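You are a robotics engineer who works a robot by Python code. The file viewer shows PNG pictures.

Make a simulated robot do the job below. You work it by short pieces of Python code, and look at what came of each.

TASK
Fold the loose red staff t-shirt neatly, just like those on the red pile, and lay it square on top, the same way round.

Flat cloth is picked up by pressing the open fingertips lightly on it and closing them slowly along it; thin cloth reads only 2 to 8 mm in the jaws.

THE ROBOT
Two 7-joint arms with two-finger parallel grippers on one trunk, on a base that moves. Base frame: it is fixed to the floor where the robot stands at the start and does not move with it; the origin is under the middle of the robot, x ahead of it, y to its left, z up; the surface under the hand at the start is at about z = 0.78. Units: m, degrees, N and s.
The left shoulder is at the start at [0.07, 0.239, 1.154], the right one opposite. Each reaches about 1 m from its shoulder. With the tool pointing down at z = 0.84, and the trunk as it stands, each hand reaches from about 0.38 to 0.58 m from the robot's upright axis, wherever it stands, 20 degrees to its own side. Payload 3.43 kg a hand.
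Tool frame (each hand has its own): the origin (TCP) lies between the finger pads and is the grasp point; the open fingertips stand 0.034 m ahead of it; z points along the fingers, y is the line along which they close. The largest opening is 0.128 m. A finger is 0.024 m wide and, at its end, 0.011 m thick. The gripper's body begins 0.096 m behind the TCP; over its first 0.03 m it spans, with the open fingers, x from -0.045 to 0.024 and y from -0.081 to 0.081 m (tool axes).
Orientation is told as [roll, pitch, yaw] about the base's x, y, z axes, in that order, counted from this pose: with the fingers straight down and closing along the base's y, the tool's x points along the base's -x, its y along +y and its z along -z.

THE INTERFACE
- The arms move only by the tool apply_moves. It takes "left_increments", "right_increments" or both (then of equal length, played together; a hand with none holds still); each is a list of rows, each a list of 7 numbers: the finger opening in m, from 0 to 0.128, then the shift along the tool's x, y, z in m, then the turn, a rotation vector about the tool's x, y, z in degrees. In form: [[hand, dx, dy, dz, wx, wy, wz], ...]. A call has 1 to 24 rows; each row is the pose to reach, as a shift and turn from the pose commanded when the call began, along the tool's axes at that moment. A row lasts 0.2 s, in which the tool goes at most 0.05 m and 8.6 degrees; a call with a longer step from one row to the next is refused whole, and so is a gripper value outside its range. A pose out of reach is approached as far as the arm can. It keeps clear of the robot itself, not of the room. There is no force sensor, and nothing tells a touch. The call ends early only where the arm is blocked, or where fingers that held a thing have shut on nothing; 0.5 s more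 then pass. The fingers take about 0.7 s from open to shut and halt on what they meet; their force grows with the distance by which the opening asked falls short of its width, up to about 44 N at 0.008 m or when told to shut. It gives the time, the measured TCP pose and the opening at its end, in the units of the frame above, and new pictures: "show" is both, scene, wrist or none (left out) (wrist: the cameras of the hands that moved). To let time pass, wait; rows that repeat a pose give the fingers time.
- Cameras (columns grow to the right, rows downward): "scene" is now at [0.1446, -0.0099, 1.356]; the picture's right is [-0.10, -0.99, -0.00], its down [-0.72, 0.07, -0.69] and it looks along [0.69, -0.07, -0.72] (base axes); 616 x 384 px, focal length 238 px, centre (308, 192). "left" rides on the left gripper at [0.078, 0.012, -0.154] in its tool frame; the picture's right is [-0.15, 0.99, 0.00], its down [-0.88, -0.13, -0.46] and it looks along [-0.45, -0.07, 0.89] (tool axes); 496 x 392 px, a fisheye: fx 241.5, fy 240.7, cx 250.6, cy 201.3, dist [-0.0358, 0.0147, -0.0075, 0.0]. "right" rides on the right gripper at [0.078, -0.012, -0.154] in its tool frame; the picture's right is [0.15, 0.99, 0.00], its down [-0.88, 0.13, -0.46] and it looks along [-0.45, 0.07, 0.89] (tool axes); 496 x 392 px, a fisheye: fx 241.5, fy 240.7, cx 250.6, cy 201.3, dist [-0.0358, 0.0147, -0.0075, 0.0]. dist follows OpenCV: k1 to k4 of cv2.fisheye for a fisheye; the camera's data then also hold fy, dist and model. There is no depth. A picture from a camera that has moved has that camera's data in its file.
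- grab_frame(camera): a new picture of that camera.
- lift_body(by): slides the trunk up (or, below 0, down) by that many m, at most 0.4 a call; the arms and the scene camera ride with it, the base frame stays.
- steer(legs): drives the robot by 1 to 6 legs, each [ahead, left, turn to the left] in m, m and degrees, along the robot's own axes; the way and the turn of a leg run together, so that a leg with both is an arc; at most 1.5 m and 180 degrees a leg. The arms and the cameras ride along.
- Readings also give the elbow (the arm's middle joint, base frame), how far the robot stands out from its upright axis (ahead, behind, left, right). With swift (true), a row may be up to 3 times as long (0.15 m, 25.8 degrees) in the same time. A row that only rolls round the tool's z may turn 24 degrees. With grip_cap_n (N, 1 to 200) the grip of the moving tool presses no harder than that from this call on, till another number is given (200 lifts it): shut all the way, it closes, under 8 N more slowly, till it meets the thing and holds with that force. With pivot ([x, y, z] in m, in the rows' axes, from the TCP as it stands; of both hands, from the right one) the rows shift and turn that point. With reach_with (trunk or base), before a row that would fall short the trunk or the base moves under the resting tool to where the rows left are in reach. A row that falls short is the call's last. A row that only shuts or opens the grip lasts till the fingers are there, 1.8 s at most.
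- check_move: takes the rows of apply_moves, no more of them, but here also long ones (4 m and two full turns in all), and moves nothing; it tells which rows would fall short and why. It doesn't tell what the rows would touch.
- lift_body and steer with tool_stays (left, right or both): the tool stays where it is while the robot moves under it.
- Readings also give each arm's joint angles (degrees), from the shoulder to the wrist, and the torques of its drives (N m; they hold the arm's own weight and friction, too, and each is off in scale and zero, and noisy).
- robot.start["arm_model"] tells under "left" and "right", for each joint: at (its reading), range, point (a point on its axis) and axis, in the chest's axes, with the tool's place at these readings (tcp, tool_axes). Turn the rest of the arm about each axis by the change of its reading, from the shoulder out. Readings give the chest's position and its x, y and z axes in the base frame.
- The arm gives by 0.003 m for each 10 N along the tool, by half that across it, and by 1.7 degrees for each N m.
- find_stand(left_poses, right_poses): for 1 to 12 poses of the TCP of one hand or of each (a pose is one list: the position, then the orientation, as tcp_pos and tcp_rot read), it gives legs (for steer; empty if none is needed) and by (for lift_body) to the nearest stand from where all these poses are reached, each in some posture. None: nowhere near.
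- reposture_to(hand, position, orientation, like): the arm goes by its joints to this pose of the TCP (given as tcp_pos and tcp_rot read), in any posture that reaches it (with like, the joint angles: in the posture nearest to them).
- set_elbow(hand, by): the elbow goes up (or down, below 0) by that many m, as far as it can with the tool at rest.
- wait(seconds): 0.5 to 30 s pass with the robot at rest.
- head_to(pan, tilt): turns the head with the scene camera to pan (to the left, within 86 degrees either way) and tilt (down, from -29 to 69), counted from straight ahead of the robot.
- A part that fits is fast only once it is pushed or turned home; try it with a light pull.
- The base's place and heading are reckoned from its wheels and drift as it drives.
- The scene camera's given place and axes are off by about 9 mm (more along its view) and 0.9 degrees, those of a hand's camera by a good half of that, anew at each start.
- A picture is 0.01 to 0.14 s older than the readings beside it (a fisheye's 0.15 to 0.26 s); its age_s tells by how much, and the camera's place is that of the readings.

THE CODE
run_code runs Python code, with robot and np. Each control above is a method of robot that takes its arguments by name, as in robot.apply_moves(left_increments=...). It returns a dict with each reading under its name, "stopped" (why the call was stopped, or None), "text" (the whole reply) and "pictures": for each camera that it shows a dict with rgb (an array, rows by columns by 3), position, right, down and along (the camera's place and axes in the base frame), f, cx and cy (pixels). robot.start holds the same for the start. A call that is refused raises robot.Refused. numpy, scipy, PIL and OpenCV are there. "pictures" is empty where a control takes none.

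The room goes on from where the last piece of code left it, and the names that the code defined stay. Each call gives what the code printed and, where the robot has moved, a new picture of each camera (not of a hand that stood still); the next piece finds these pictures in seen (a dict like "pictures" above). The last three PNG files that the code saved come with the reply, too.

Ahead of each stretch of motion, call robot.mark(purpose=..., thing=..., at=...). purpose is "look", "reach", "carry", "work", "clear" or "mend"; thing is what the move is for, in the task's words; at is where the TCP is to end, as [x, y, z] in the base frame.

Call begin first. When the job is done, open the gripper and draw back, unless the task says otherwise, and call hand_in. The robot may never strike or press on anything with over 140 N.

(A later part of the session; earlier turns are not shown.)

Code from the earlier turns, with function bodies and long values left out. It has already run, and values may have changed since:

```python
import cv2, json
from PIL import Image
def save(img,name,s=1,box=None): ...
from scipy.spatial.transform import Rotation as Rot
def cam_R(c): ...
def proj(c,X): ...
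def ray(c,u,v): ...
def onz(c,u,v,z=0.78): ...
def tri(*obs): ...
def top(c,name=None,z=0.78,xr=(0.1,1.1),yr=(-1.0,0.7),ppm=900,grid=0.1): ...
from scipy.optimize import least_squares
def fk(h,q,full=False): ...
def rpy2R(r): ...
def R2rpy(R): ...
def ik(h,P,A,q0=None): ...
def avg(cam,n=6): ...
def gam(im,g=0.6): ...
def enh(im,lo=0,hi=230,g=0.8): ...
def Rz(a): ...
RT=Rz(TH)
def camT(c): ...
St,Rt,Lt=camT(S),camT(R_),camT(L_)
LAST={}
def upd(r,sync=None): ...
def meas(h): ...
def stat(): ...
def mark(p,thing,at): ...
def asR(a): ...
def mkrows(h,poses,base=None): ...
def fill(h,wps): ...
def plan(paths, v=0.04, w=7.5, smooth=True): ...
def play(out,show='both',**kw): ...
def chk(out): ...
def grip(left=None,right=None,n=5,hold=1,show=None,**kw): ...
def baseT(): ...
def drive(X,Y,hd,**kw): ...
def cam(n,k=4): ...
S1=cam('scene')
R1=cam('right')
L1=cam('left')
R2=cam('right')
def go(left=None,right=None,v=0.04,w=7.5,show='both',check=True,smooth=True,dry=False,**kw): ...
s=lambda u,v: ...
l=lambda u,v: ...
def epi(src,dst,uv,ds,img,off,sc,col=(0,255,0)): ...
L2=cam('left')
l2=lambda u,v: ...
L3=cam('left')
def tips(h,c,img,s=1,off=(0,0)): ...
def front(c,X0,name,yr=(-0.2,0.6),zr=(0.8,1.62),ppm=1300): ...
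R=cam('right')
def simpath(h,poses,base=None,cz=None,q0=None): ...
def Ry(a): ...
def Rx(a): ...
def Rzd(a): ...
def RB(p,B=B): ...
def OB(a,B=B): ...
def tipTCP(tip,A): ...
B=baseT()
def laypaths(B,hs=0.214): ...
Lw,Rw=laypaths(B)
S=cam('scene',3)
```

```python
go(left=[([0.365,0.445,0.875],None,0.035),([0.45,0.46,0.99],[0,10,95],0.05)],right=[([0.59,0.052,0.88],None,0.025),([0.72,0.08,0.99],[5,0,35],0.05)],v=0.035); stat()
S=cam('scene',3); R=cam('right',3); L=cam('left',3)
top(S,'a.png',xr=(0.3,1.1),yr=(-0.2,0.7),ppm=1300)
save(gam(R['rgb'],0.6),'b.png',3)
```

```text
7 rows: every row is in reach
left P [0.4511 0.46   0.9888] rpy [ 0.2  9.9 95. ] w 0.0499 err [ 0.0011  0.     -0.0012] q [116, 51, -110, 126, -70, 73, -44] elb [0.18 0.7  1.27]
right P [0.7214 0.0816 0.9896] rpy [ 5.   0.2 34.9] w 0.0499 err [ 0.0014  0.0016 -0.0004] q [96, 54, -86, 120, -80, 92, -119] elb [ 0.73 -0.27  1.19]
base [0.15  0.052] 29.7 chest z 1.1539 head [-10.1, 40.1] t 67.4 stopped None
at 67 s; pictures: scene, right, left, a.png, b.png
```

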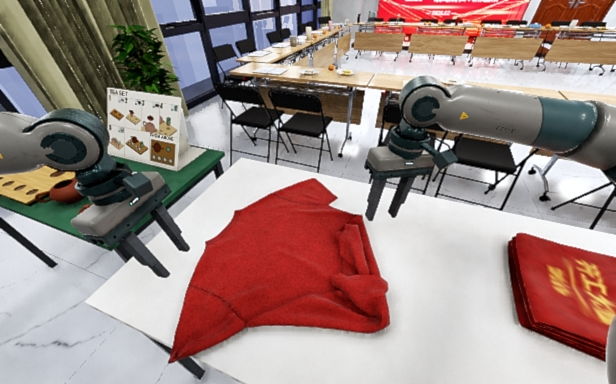

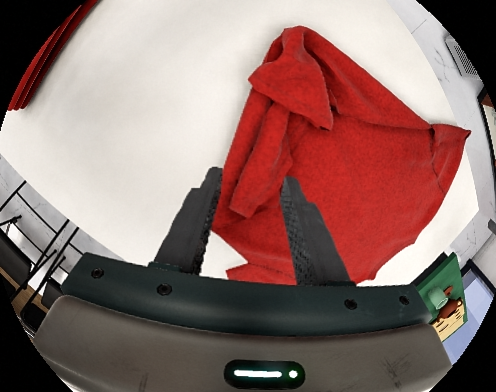

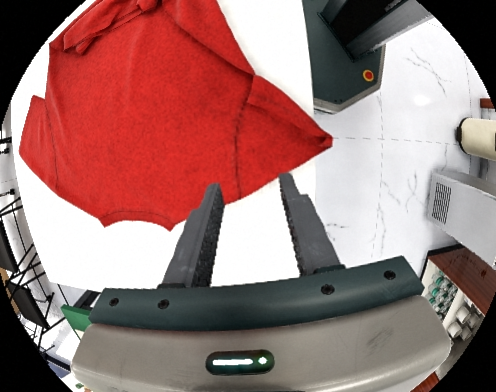

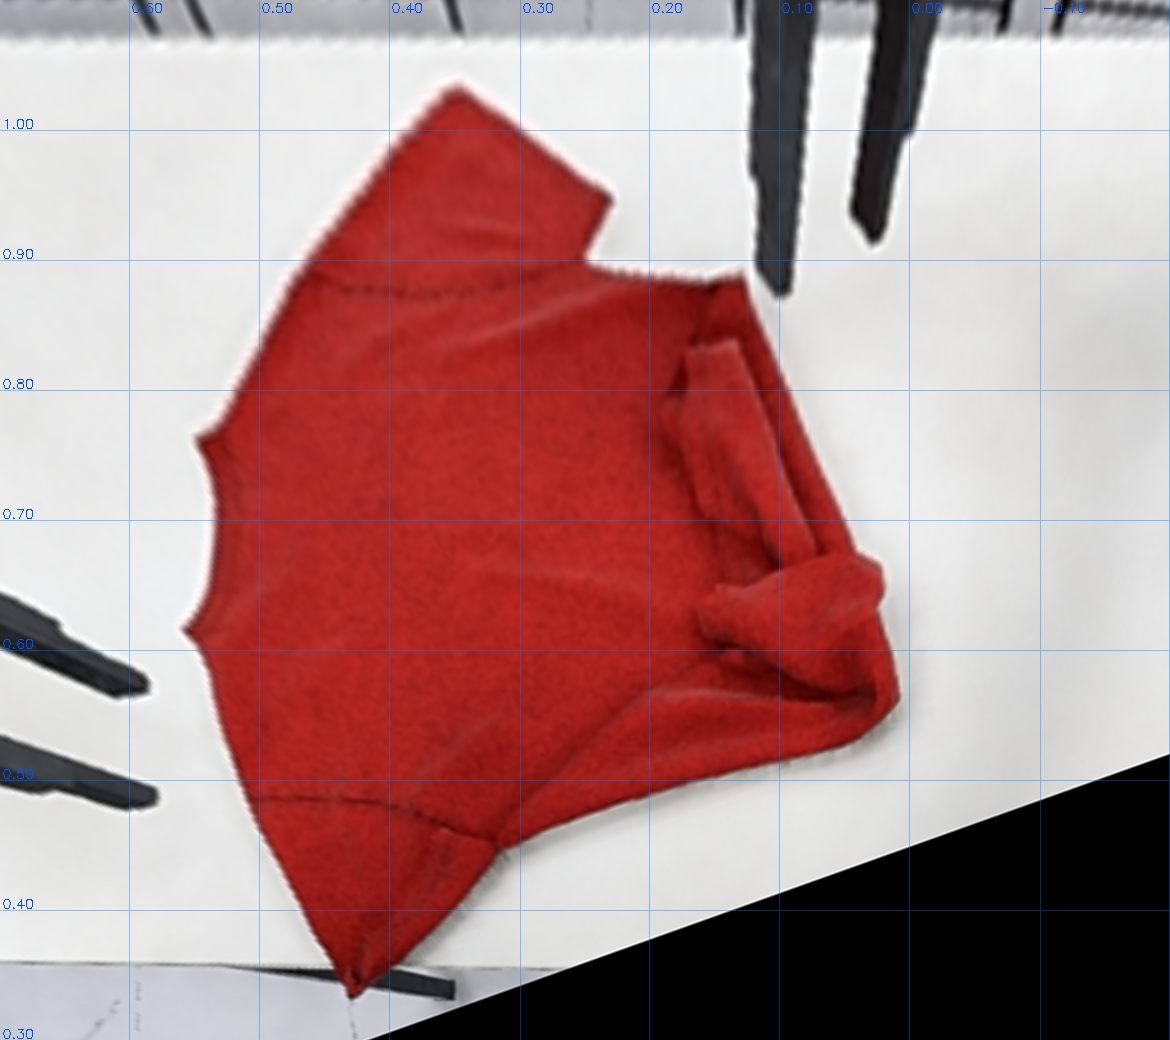

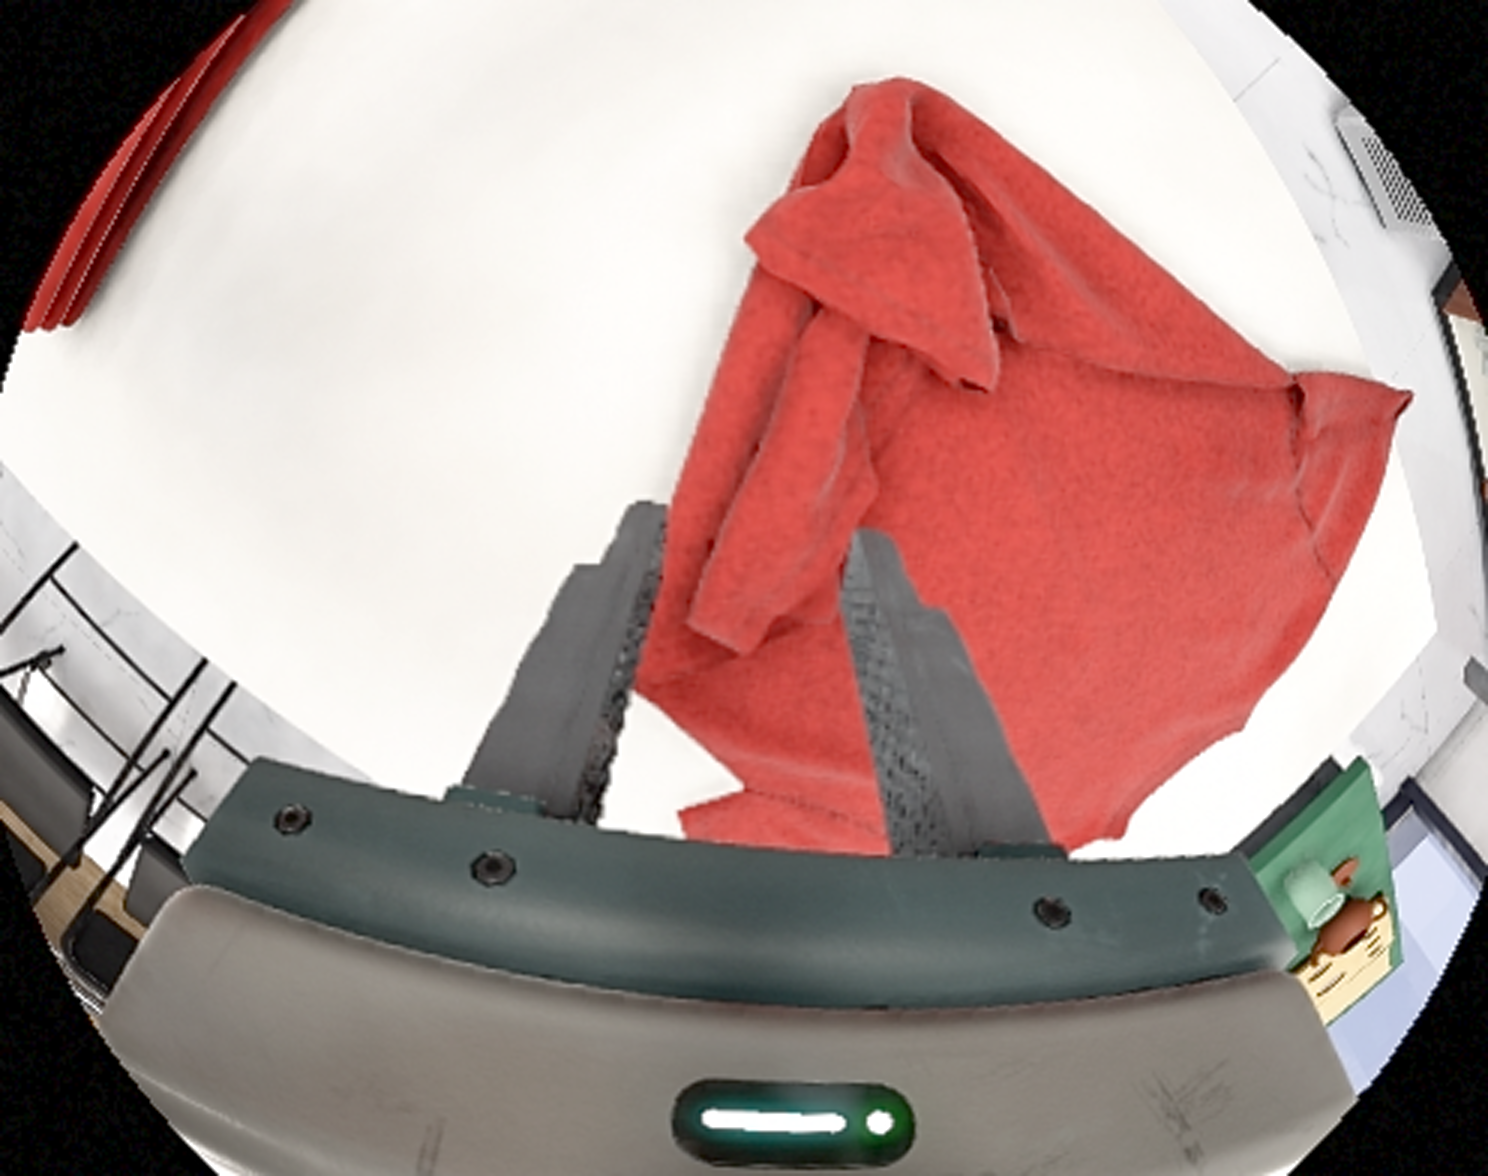

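```python
S=cam('scene',8); R=cam('right',8); L=cam('left',8)
def enh2(im,lo=60,hi=230):
    r=im[...,0].astype(float); r=np.clip((r-lo)/(hi-lo),0,1)*255
    return np.stack([r,r*.9,r*.85],-1).astype(np.uint8)
save(enh2(R['rgb'],90,235),'a.png',6,(200,15,380,245))
save(enh2(S['rgb'],60,190),'b.png',10,(295,205,405,340))
save(enh2(L['rgb'],80,230),'c.png',8,(35,0,215,80))
```

```text
at 67 s; pictures: a.png, b.png, c.png
```

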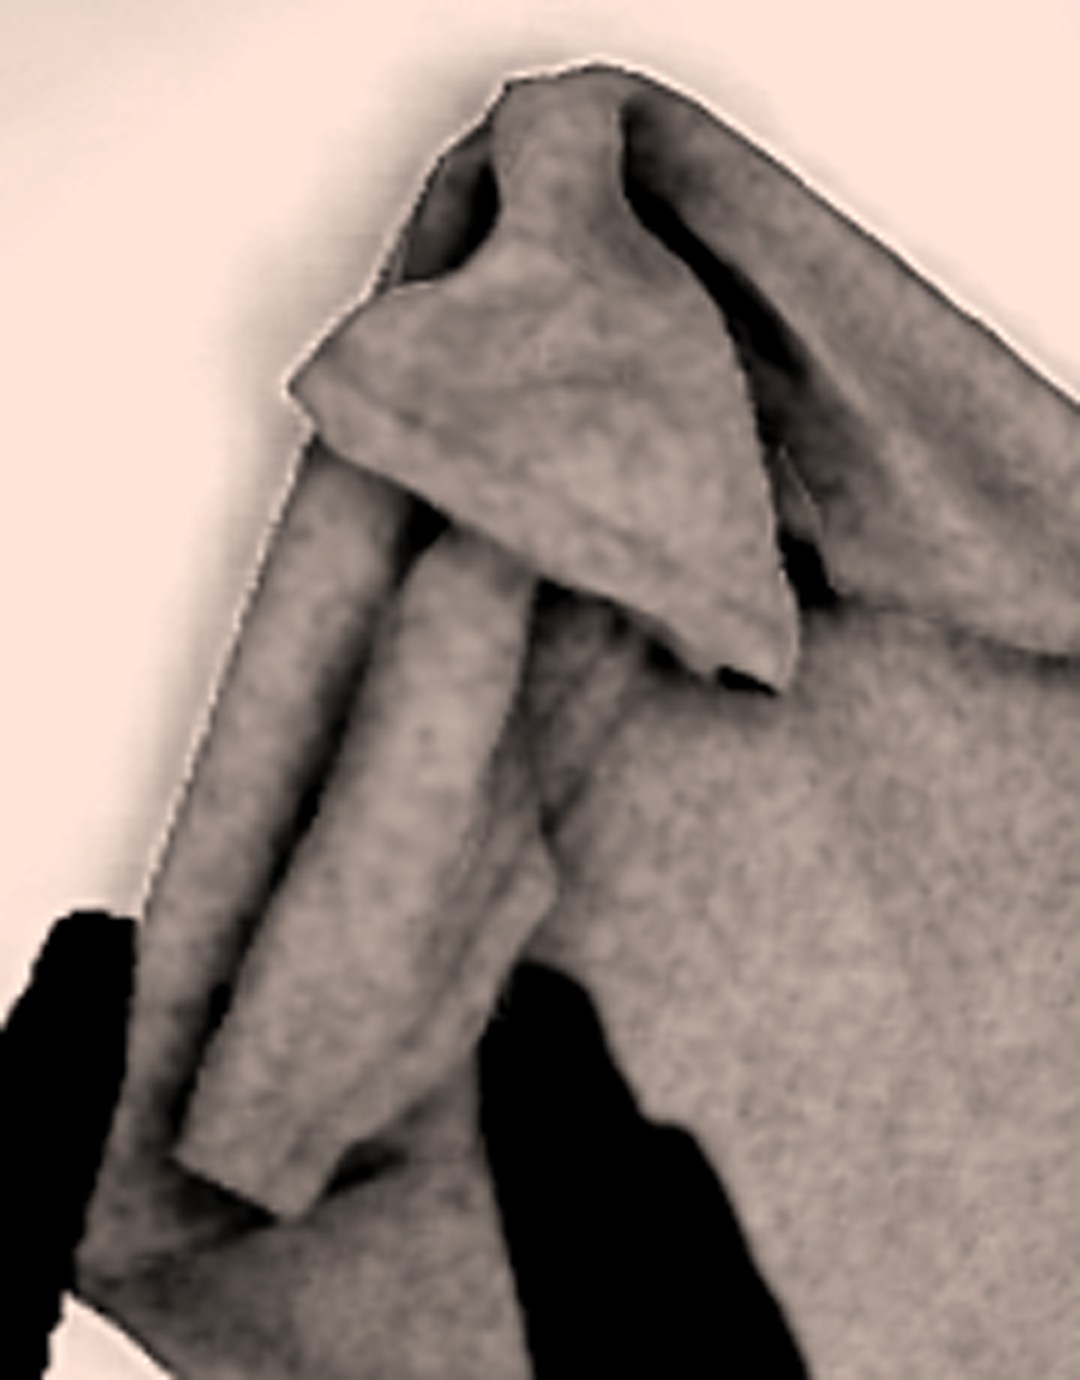

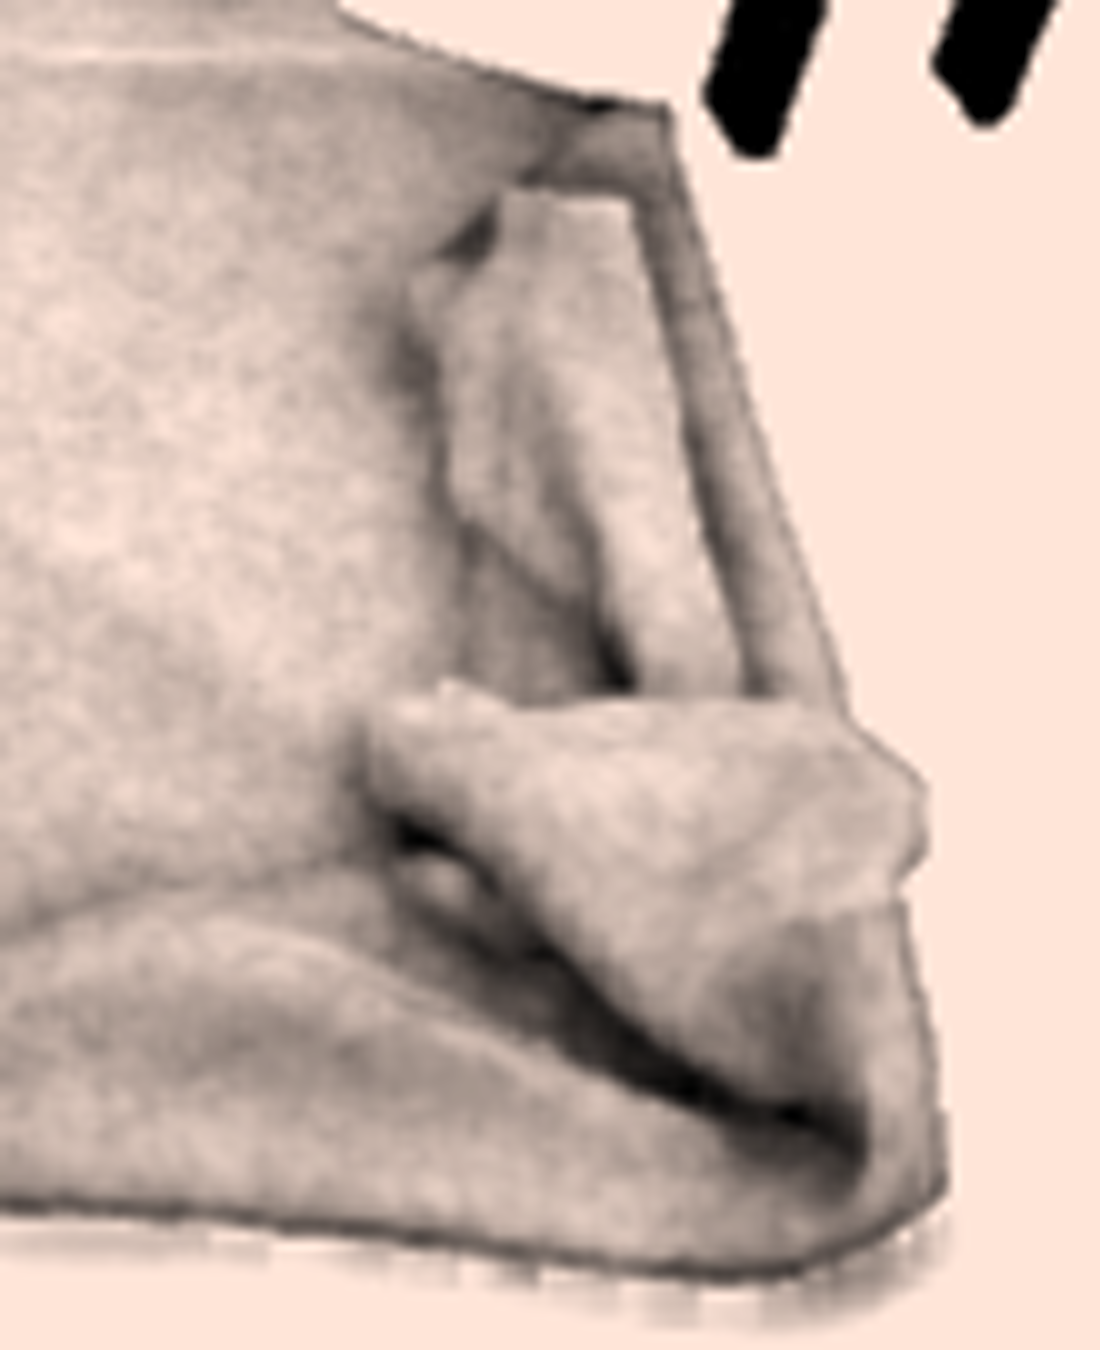

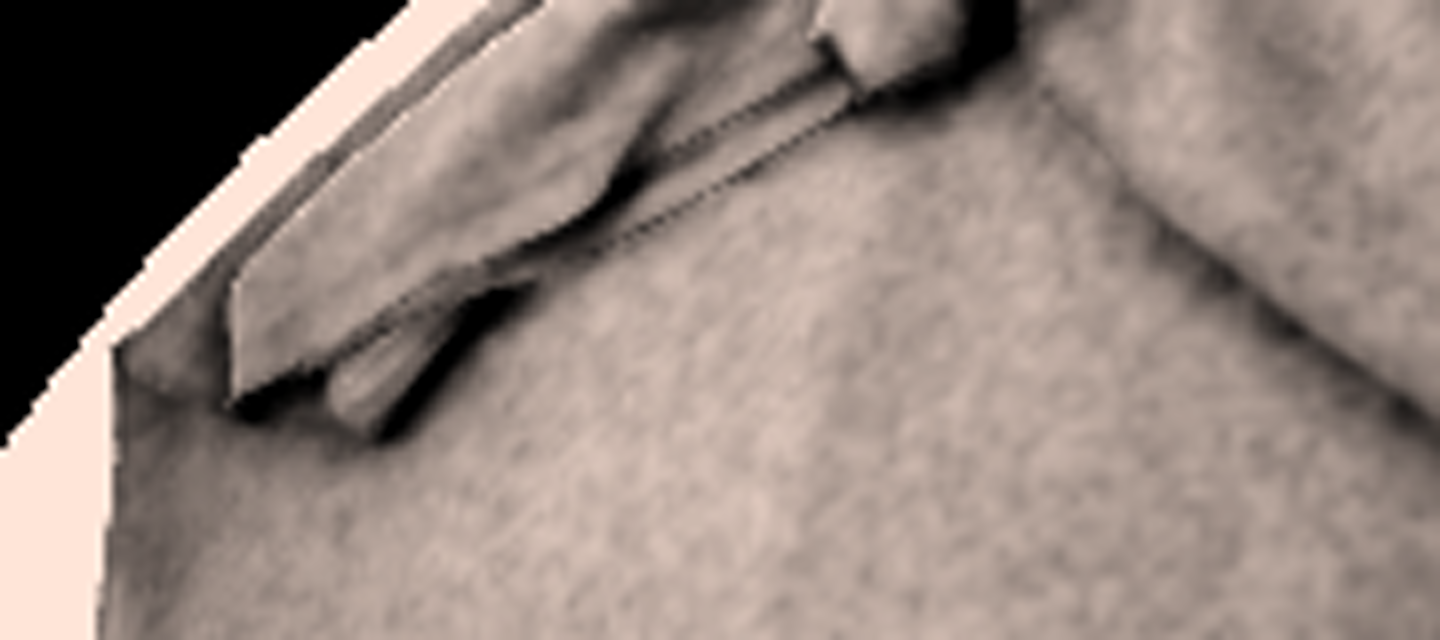

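```python
r_=lambda u,v:(R,200+u/6-.42,15+v/6-.42); s_=lambda u,v:(S,295+u/10-.45,205+v/10-.45); l_=lambda u,v:(L,35+u/8-.44,v/8-.44)
print('far corner',tri(r_(285,1218),s_(505,188),l_(233,405)),tri(r_(285,1218),l_(233,405)))
print('far fold',tri(r_(178,1158),s_(632,200),l_(235,285)),tri(r_(178,1158),l_(235,285)))
print('near corner',tri(r_(783,692),s_(368,712),l_(862,100)),tri(r_(783,692),l_(862,100)))
print('near c2',tri(r_(715,672),s_(447,682),l_(820,38)),tri(r_(715,672),l_(820,38)))
print('hem pt',tri(r_(555,895),s_(455,510),l_(600,200)))
print('flap right',tri(r_(288,388),s_(925,790)))
print('fold corner',tri(r_(78,1255),s_(668,103),l_(113,347)))
print('collar near',tri((R,1243/3,730/3),(S,205,241),(L,170.5,231)))
print('collar far',tri((R,1124/3,838/3),(S,235,210),(L,106,226)))
ims=[top(c,z=0.79,xr=(0.5,0.92),yr=(-0.05,0.28),ppm=1500,grid=0.05) for c in (S,R,L)]
Image.fromarray(gam(np.hstack(ims),0.7)).save('a.png')
```

```text
far corner (array([0.8156, 0.1796, 0.7926]), array([0.005 , 0.0085, 0.0051])) (array([0.8138, 0.1846, 0.7918]), array([0.0017, 0.0017]))
far fold (array([0.8192, 0.1414, 0.7962]), array([0.0059, 0.0101, 0.0055])) (array([0.8169, 0.1471, 0.795 ]), array([0.0011, 0.0011]))
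near corner (array([0.6193, 0.1699, 0.7996]), array([0.006 , 0.0068, 0.007 ])) (array([0.6173, 0.1741, 0.7988]), array([0.0052, 0.0052]))
near c2 (array([0.6299, 0.1513, 0.8051]), array([0.0057, 0.0065, 0.0063])) (array([0.6276, 0.1549, 0.8031]), array([0.0046, 0.0046]))
hem pt (array([0.6967, 0.1667, 0.7885]), array([0.0052, 0.0086, 0.0049]))
flap right (array([0.6474, 0.0277, 0.8029]), array([0.0019, 0.0019]))
fold corner (array([0.8627, 0.1397, 0.8   ]), array([0.0077, 0.0115, 0.0074]))
collar near (array([0.6047, 0.561 , 0.7914]), array([0.0022, 0.0105, 0.0088]))
collar far (array([0.7414, 0.5468, 0.799 ]), array([0.0044, 0.0138, 0.0108]))
at 67 s; pictures: a.png
```

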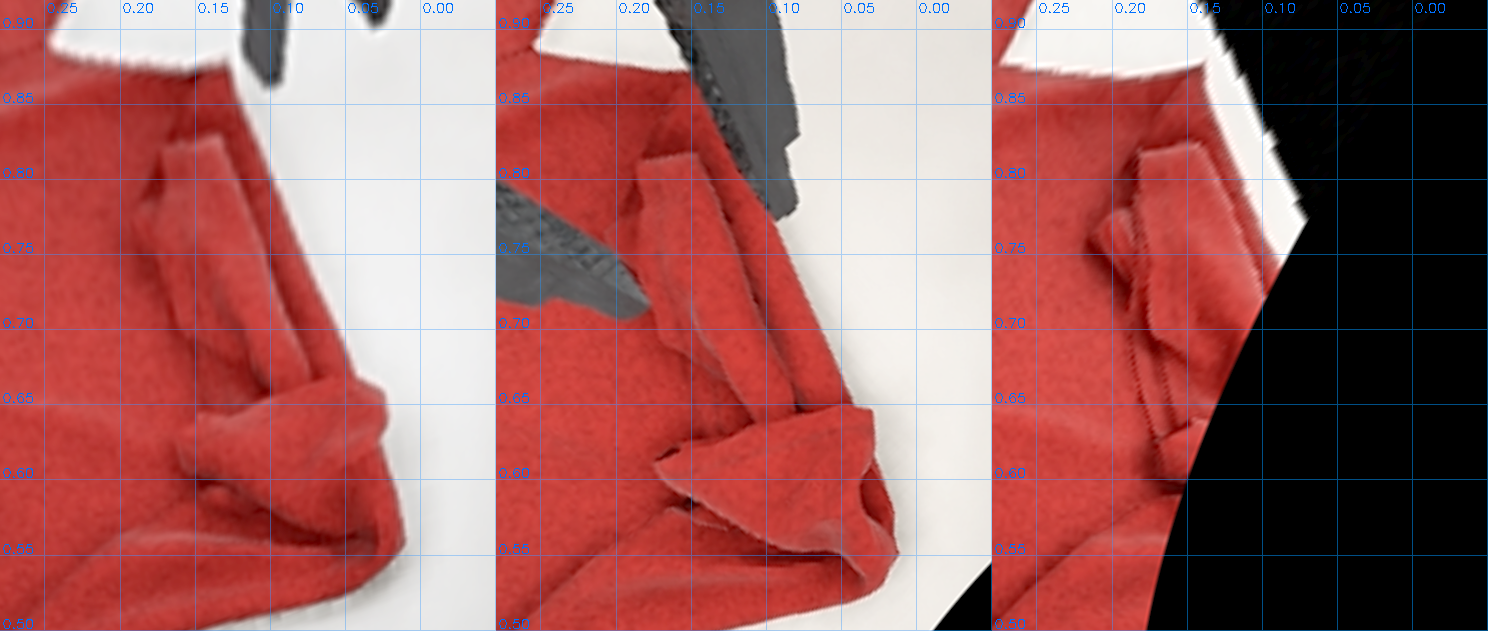

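```python
sets=[[('scene',St),('right',Rt),('left',Lt)],
      [('scene',S1),('right',R1),('left',L1),('right',R2),('left',L2),('left',L3)],
      [('scene',S),('right',R),('left',L)]]
sift=cv2.SIFT_create(contrastThreshold=0.015)
def virt(c,d,f=420,n=900):
    d=np.array(d,float); d/=np.linalg.norm(d); up=np.array([0,0,1.]) if abs(d[2])<0.9 else np.array([1.,0,0])
    r=np.cross(d,up); r/=np.linalg.norm(r); dn=np.cross(d,r)
    u,v=np.meshgrid(np.arange(n)-n/2,np.arange(n)-n/2)
    D=d+u[...,None]*r/f+v[...,None]*dn/f
    uv=proj(c,c['position']+D).astype(np.float32)
    g=cv2.cvtColor(c['rgb'],cv2.COLOR_RGB2GRAY); m=np.full(g.shape,255,np.uint8)
    if c.get('model'):
        yy,xx=np.mgrid[:g.shape[0],:g.shape[1]]; m[np.hypot(xx-250,yy-201)>245]=0; m[(yy>255)&(xx>40)&(xx<455)]=0
    im=cv2.remap(g,uv[...,0],uv[...,1],cv2.INTER_CUBIC); mk=cv2.erode(cv2.remap(m,uv[...,0],uv[...,1],cv2.INTER_NEAREST),np.ones((9,9),np.uint8))
    k,de=sift.detectAndCompute(im,mk)
    if de is None: return None
    p=np.array([x.pt for x in k])-0.25
    q=proj(c,c['position']+d+(p[:,:1]-n/2)*r/f+(p[:,1:]-n/2)*dn/f)
    return q,de,np.array([x.angle for x in k])
M=[]
for si,st in enumerate(sets):
    for d in [(0,0,-1),(1,0,-0.5),(0,-1,-0.5),(0,1,-0.5),(1,-1,-0.7),(1,1,-0.7)]:
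        F=[virt(c,d) for _,c in st]
        for i in range(len(st)):
            for j in range(i):
                if F[i] is None or F[j] is None or len(F[j][1])<2: continue
                for a,b in cv2.BFMatcher().knnMatch(F[i][1],F[j][1],k=2):
                    if a.distance<0.7*b.distance and abs((F[i][2][a.queryIdx]-F[j][2][a.trainIdx]+180)%360-180)<25:
                        pa,pb=F[i][0][a.queryIdx],F[j][0][a.trainIdx]; ca,cb=st[i][1],st[j][1]
                        ra,rb=ray(ca,*pa),ray(cb,*pb); t=cb['position']-ca['position']; nn=np.cross(t,ra); nn/=np.linalg.norm(nn)
                        if abs(nn@rb)<0.045: M.append((si,i,j,ra@cam_R(ca).T,rb@cam_R(cb).T,pa,pb))
from collections import Counter
print(Counter([m[:3] for m in M]))
```

```text
Counter({(1, 5, 4): 545, (0, 1, 0): 116, (1, 1, 0): 108, (0, 2, 1): 79, (1, 2, 0): 72, (0, 2, 0): 67, (1, 3, 2): 61, (2, 2, 0): 25, (1, 3, 1): 22, (1, 2, 1): 20, (1, 4, 3): 19, (2, 2, 1): 19, (2, 1, 0): 16, (1, 4, 0): 14, (1, 5, 3): 14, (1, 5, 2): 10, (1, 3, 0): 9, (1, 4, 1): 7, (1, 5, 0): 7, (1, 5, 1): 2, (1, 4, 2): 1})
at 67 s; pictures: none, as the robot has not moved
```

```python
def crop(c,u,v,s=16,n=22):
    u,v=int(u),int(v); im=cv2.resize(gam(c['rgb'],0.5)[v-n:v+n,u-n:u+n],None,fx=s,fy=s,interpolation=cv2.INTER_CUBIC); return im,(u-n,v-n)
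rows=[]
for c,h,P,rpy in[(Lt,'left',robot.start['left_tcp_pos'],robot.start['left_tcp_rot']),(Rt,'right',robot.start['right_tcp_pos'],robot.start['right_tcp_rot'])]:
    P=RT.T@np.array(P); A=RT.T@rpy2R(rpy); ims=[]
    for sy in(-1,1):
        q=proj(c,P+A@[0,sy*.064,0.034]); im,off=crop(c,*q); print(h,sy,off)
        for sx in(-.012,0,.012):
            p=(proj(c,P+A@[sx,sy*.064,0.034])-off+.5)*16; cv2.circle(im,(int(p[0]),int(p[1])),4,(0,255,0),-1)
        ims.append(im)
    rows.append(np.hstack(ims))
Image.fromarray(np.vstack(rows)).save('a.png')
ims=[]
for h in('left','right'):
    P=RT.T@np.array(robot.start[h+'_tcp_pos']); A=RT.T@rpy2R(robot.start[h+'_tcp_rot'])
    for sy in(-1,1):
        q=proj(St,P+A@[0,sy*.064,0.034]); im,off=crop(St,*q,s=16,n=12); print(h,sy,off)
        for sx in(-.012,.012):
          for yy in(.064,.075):
            p=(proj(St,P+A@[sx,sy*yy,0.034])-off+.5)*16; cv2.circle(im,(int(p[0]),int(p[1])),4,(0,255,0),-1)
        ims.append(im)
Image.fromarray(np.hstack(ims)).save('b.png')
```

```text
left -1 (156, 170)
left 1 (302, 150)
right -1 (154, 150)
right 1 (299, 170)
left -1 (242, 122)
left 1 (178, 126)
right -1 (433, 169)
right 1 (370, 174)
at 67 s; pictures: a.png, b.png
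```

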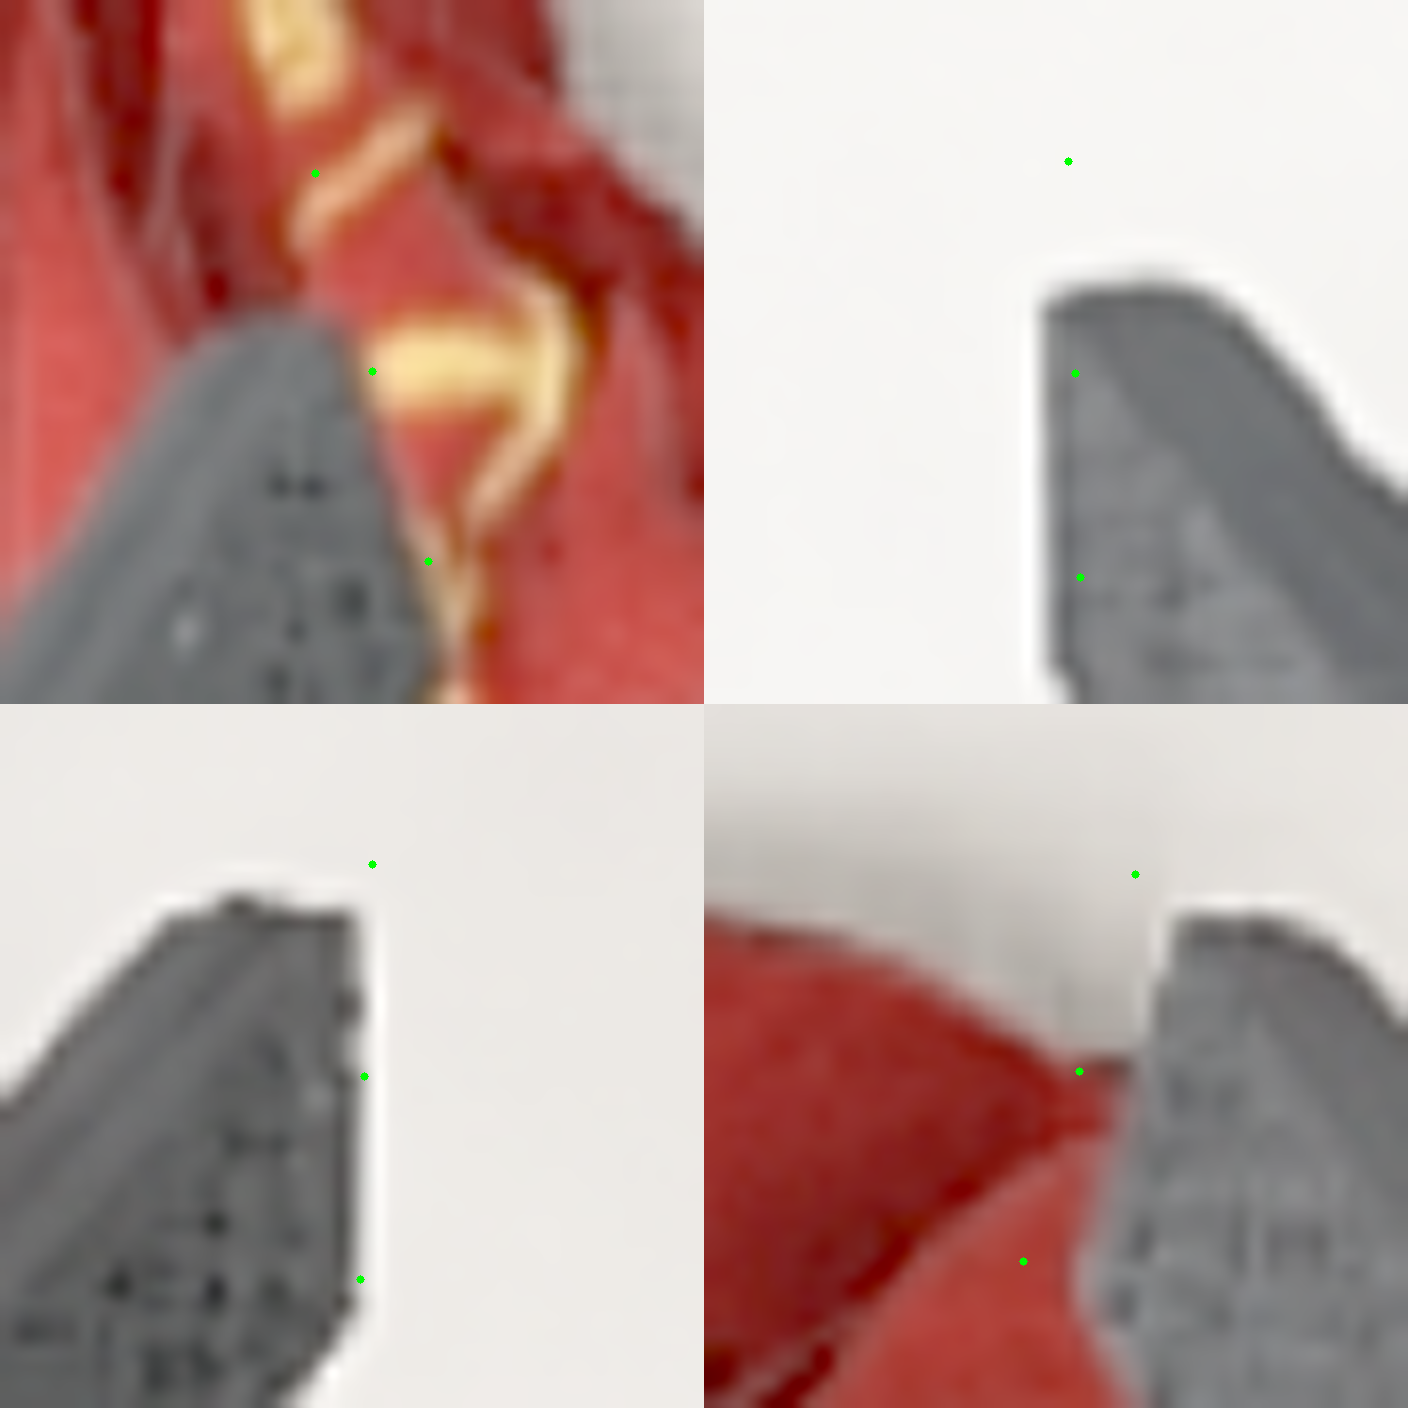

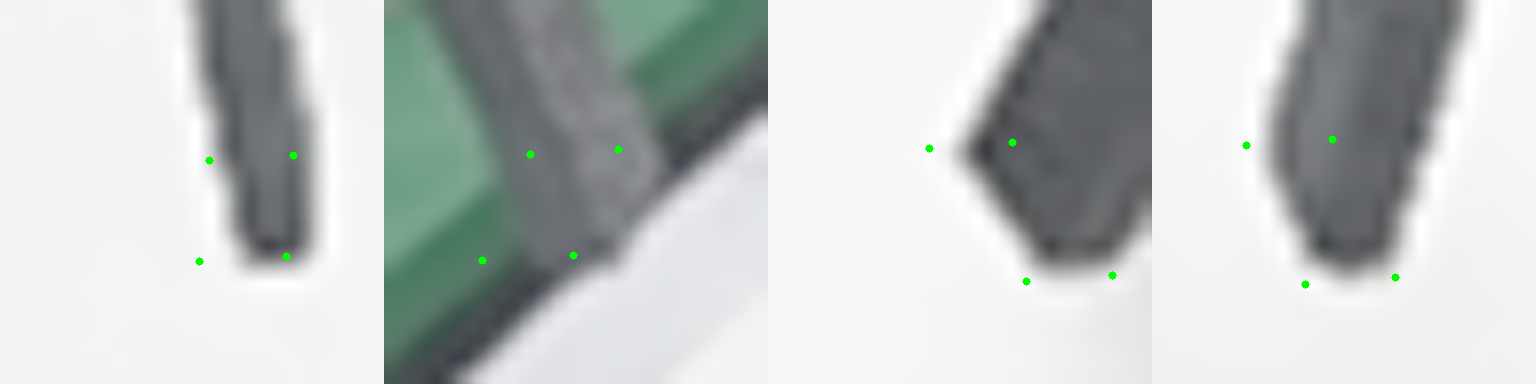

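```python
def corr(c,p):
    c=dict(c); Rm=cam_R(c); c['position']=c['position']+Rm.T@p[3:6]
    Rn=Rot.from_rotvec(p[:3]).as_matrix().T@Rm; c['right'],c['down'],c['along']=Rn; return c
def pose0(h): return RT.T@np.array(robot.start[h+'_tcp_pos']),RT.T@rpy2R(robot.start[h+'_tcp_rot'])
FO=[] # cam name, cam, hand, sx, sy, uv
def px(off,u,v): return np.array(off)+np.array([u,v])/16-.5
FO+=[('left',Lt,'left',1,-1,px((156,170),338,312)),('left',Lt,'left',-1,-1,px((156,170),445,672)),
     ('left',Lt,'left',1,1,px((302,150),1040-704,295)),('left',Lt,'left',-1,1,px((302,150),1048-704,672)),
     ('right',Rt,'right',1,-1,px((154,150),360,908-704)),('right',Rt,'right',-1,-1,px((154,150),355,1308-704)),
     ('right',Rt,'right',1,1,px((299,170),1175-704,912-704)),('right',Rt,'right',-1,1,px((299,170),1070-704,1290-704)),
     ('scene',St,'left',1,-1,px((242,122),240,268)),('scene',St,'left',1,1,px((178,126),612-384,265)),('scene',St,'left',-1,1,px((178,126),665-384,172)),
     ('scene',St,'right',-1,-1,px((433,169),955-768,155)),('scene',St,'right',1,-1,px((433,169),1048-768,275)),('scene',St,'right',1,1,px((370,174),1385-1152,275))]
IDX={'scene':0,'left':6,'right':12}
from collections import defaultdict
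G=defaultdict(list)
for m in M: G[m[:3]].append(m)
G={k:(np.array([m[3] for m in v]),np.array([m[4] for m in v])) for k,v in G.items()}
def resid(x,parts=False):
    out=[]
    for (si,i,j),(ra,rb) in G.items():
        (na,ca),(nb,cb)=sets[si][i],sets[si][j]
        ca=corr(ca,x[IDX[na]:IDX[na]+6]); cb=corr(cb,x[IDX[nb]:IDX[nb]+6])
        a=ra@cam_R(ca); b=rb@cam_R(cb); t=cb['position']-ca['position']; t/=np.linalg.norm(t)
        n1=np.cross(t,a); n2=np.cross(t,b)
        e=(n1*b).sum(1)/np.sqrt((n1**2).sum(1)+(n2**2).sum(1))*240
        out.append(e/0.5*min(1,np.sqrt(40/len(e))))
    f=[]
    for n,c,h,sx,sy,uv in FO:
        P,A=pose0(h); f.append((proj(corr(c,x[IDX[n]:IDX[n]+6]),P+A@[sx*x[18],sy*.064,x[19]])-uv)/0.5)
    pr=np.r_[x[:3]/.012,x[3:6]/.007,x[6:9]/.007,x[9:12]/.004,x[12:15]/.007,x[15:18]/.004,(x[18]-.011)/.001,(x[19]-.034)/.0005]
    if parts: return out,f
    return np.r_[np.concatenate(out),np.concatenate(f),pr]
x0=np.r_[np.zeros(18),.011,.034]
sol=least_squares(resid,x0,loss='soft_l1',x_scale=0.005); sol=least_squares(resid,sol.x,loss='cauchy',f_scale=1.5,x_scale=0.005)
XC=sol.x
for n,i in IDX.items(): print(n,np.degrees(XC[i:i+3]).round(2),(XC[i+3:i+6]*1000).round(1))
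print(XC[18:]); 
for x in (x0,XC):
    o,f=resid(x,True); print([round(float(np.median(abs(e)))*.5,2) for e in o]); print(np.round(f,1).tolist())
def cal(n,c):
    if c.get('cal'): return c
    c=corr(camT(c),XC[IDX[n]:IDX[n]+6]); c['cal']=True; return c
Sc,Rc,Lc=cal('scene',S),cal('right',R),cal('left',L)
r_=lambda u,v:(Rc,200+u/6-.42,15+v/6-.42); s_=lambda u,v:(Sc,295+u/10-.45,205+v/10-.45); l_=lambda u,v:(Lc,35+u/8-.44,v/8-.44)
print('far corner',tri(r_(285,1218),s_(505,188),l_(233,405)))
print('far fold',tri(r_(178,1158),s_(632,200),l_(235,285)))
print('near corner',tri(r_(783,692),s_(368,712),l_(862,100)))
print('near c2',tri(r_(715,672),s_(447,682),l_(820,38)))
print('hem pt',tri(r_(555,895),s_(455,510),l_(600,200)))
print('fold corner',tri(r_(78,1255),s_(668,103),l_(113,347)))
print('collar near',tri((Rc,1243/3,730/3),(Sc,205,241),(Lc,170.5,231)))
print('collar far',tri((Rc,1124/3,838/3),(Sc,235,210),(Lc,106,226)))
print('table corner',tri((cal('scene',St),279/2.5-.3,577/2.5-.3),(cal('right',Rt),1428/3-.33,690/3-.33),(cal('left',Lt),1259/3-.33,376/3-.33)))
```

```text
scene [-0.14 -1.14 -0.01] [ 7.9 -1.3 -2.6]
left [-0.05 -0.04  0.23] [ 0.6 -6.2 -6.2]
right [-0.38 -0.47  0.24] [ 0.6 -3.5  3.8]
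[0.01139208 0.03388431]
[1.65, 1.59, 1.43, 1.77, 1.63, 2.79, 1.22, 0.81, 2.26, 1.17, 0.75, 0.98, 3.64, 0.64, 0.04, 0.91, 1.44, 0.81, 3.26, 2.07, 2.52]
[[-2.2, -15.2], [-2.6, -15.8], [3.7, -14.4], [4.0, -13.9], [1.4, -3.2], [0.7, -5.6], [-5.5, -2.6], [-5.3, -5.6], [-5.0, -1.3], [-4.6, -1.8], [-6.1, -2.2], [-2.7, -0.1], [-3.3, 0.1], [1.0, -0.4]]
[0.06, 0.17, 0.12, 0.09, 0.14, 0.6, 1.23, 0.18, 0.52, 1.62, 0.24, 0.61, 2.43, 0.67, 0.04, 0.51, 0.4, 0.23, 0.14, 0.25, 0.11]
[[0.4, -0.7], [0.4, -1.6], [-1.3, 0.3], [-0.8, 0.7], [0.5, 0.4], [0.3, 0.3], [0.1, 0.3], [-0.4, -0.5], [-2.2, -0.2], [0.4, -0.2], [-0.8, -0.9], [0.3, -0.6], [0.1, 0.3], [2.5, -0.1]]
far corner (array([0.8107, 0.1776, 0.7983]), array([0.0003, 0.0002, 0.0002]))
far fold (array([0.8136, 0.14  , 0.8026]), array([0.001 , 0.0022, 0.0015]))
near corner (array([0.6182, 0.1677, 0.8028]), array([0.0014, 0.0006, 0.0017]))
near c2 (array([0.6285, 0.1493, 0.8087]), array([0.0014, 0.0012, 0.0008]))
hem pt (array([0.6943, 0.1646, 0.793 ]), array([0.003 , 0.0026, 0.0004]))
fold corner (array([0.8559, 0.1384, 0.8067]), array([0.0033, 0.0029, 0.0033]))
collar near (array([0.6071, 0.5662, 0.7834]), array([0.0009, 0.0013, 0.0019]))
collar far (array([0.7444, 0.5493, 0.7946]), array([0.0025, 0.0032, 0.0036]))
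table corner (array([0.3492, 0.7273, 0.7799]), array([0.0025, 0.0015, 0.0017]))
at 67 s; pictures: none, as the robot has not moved
```

```python
def cam(n,k=4):
    LAST[n]=cal(n,avg(n,k)); return LAST[n]
mark('reach','hem corners of the t-shirt',[0.612,0.148,0.828])
drive(0.07,0.08,0); stat()
go(left=[([0.60,0.15,0.90],[-8,0,72],0.05)],right=[([0.795,0.15,0.92],[8,-15,8],0.055)],dry=True)
```

```text
left P [0.5352 0.2822 0.9884] rpy [ 0.2  9.9 64.6] w 0.0499 err [0. 0. 0.] q [116, 51, -110, 126, -70, 73, -44] elb [0.42 0.63 1.27]
right P [ 0.5766 -0.1812  0.9889] rpy [5.  0.3 4.4] w 0.0499 err [0. 0. 0.] q [96, 54, -86, 120, -80, 92, -119] elb [ 0.41 -0.49  1.19]
base [0.067 0.08 ] -1.0 chest z 1.1539 head [-10.1, 40.1] t 69.4 stopped None
11 rows: every row is in reach
at 69 s; pictures: scene, right, left
```

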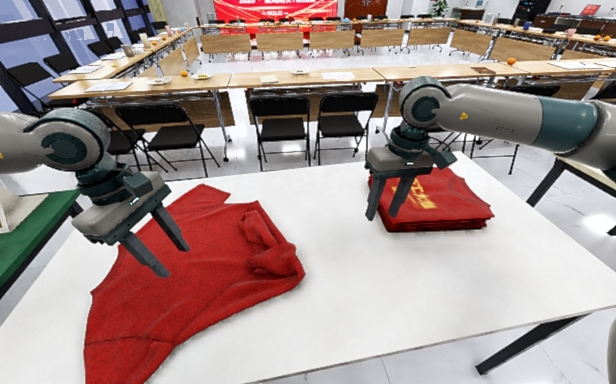

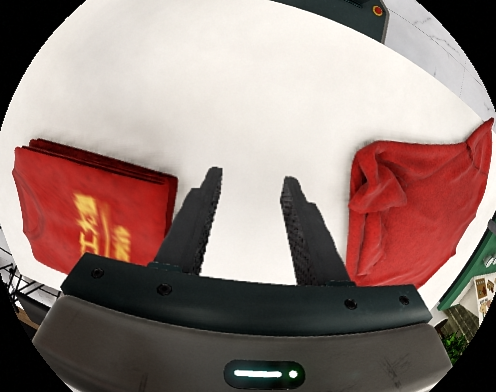

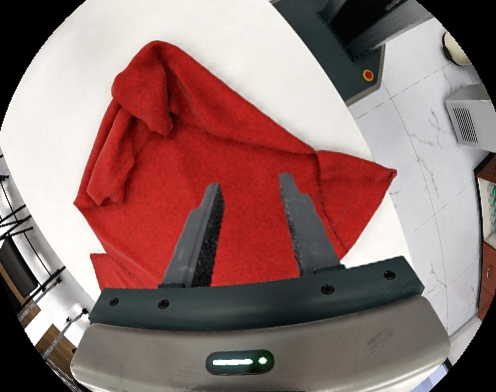

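```python
La=cam('left'); Ra=cam('right')
go(left=[([0.61,0.152,0.88],[0,0,72],0.05)],right=[([0.79,0.04,0.93],[8,-15,8],0.055)])
upd(robot.head_to(pan=5,tilt=52)); stat()
Lb=cam('left'); Rb=cam('right'); S=cam('scene')
save(enh2(La['rgb'],50,200),'a.png',7,(65,30,235,220))
save(enh2(Lb['rgb'],50,200),'b.png',4.5,(90,0,400,260))
save(enh2(Rb['rgb'],70,230),'c.png',4.5,(190,0,496,260))
```

```text
8 rows: every row is in reach
left P [0.6091 0.1524 0.8804] rpy [ 0.1  0.1 72.1] w 0.0499 err [-0.0009  0.0004  0.0004] q [105, 24, -115, 111, -84, 67, -24] elb [0.54 0.46 1.25]
right P [0.7887 0.0396 0.9317] rpy [  8.  -15.    8.1] w 0.0559 err [-0.0013 -0.0004  0.0017] q [90, 21, -89, 85, -98, 76, -125] elb [ 0.55 -0.29  1.15]
base [0.067 0.08 ] -1.0 chest z 1.1534 head [4.9, 51.9] t 73.6 stopped None
at 74 s; pictures: scene, right, left, a.png, b.png, c.png
```

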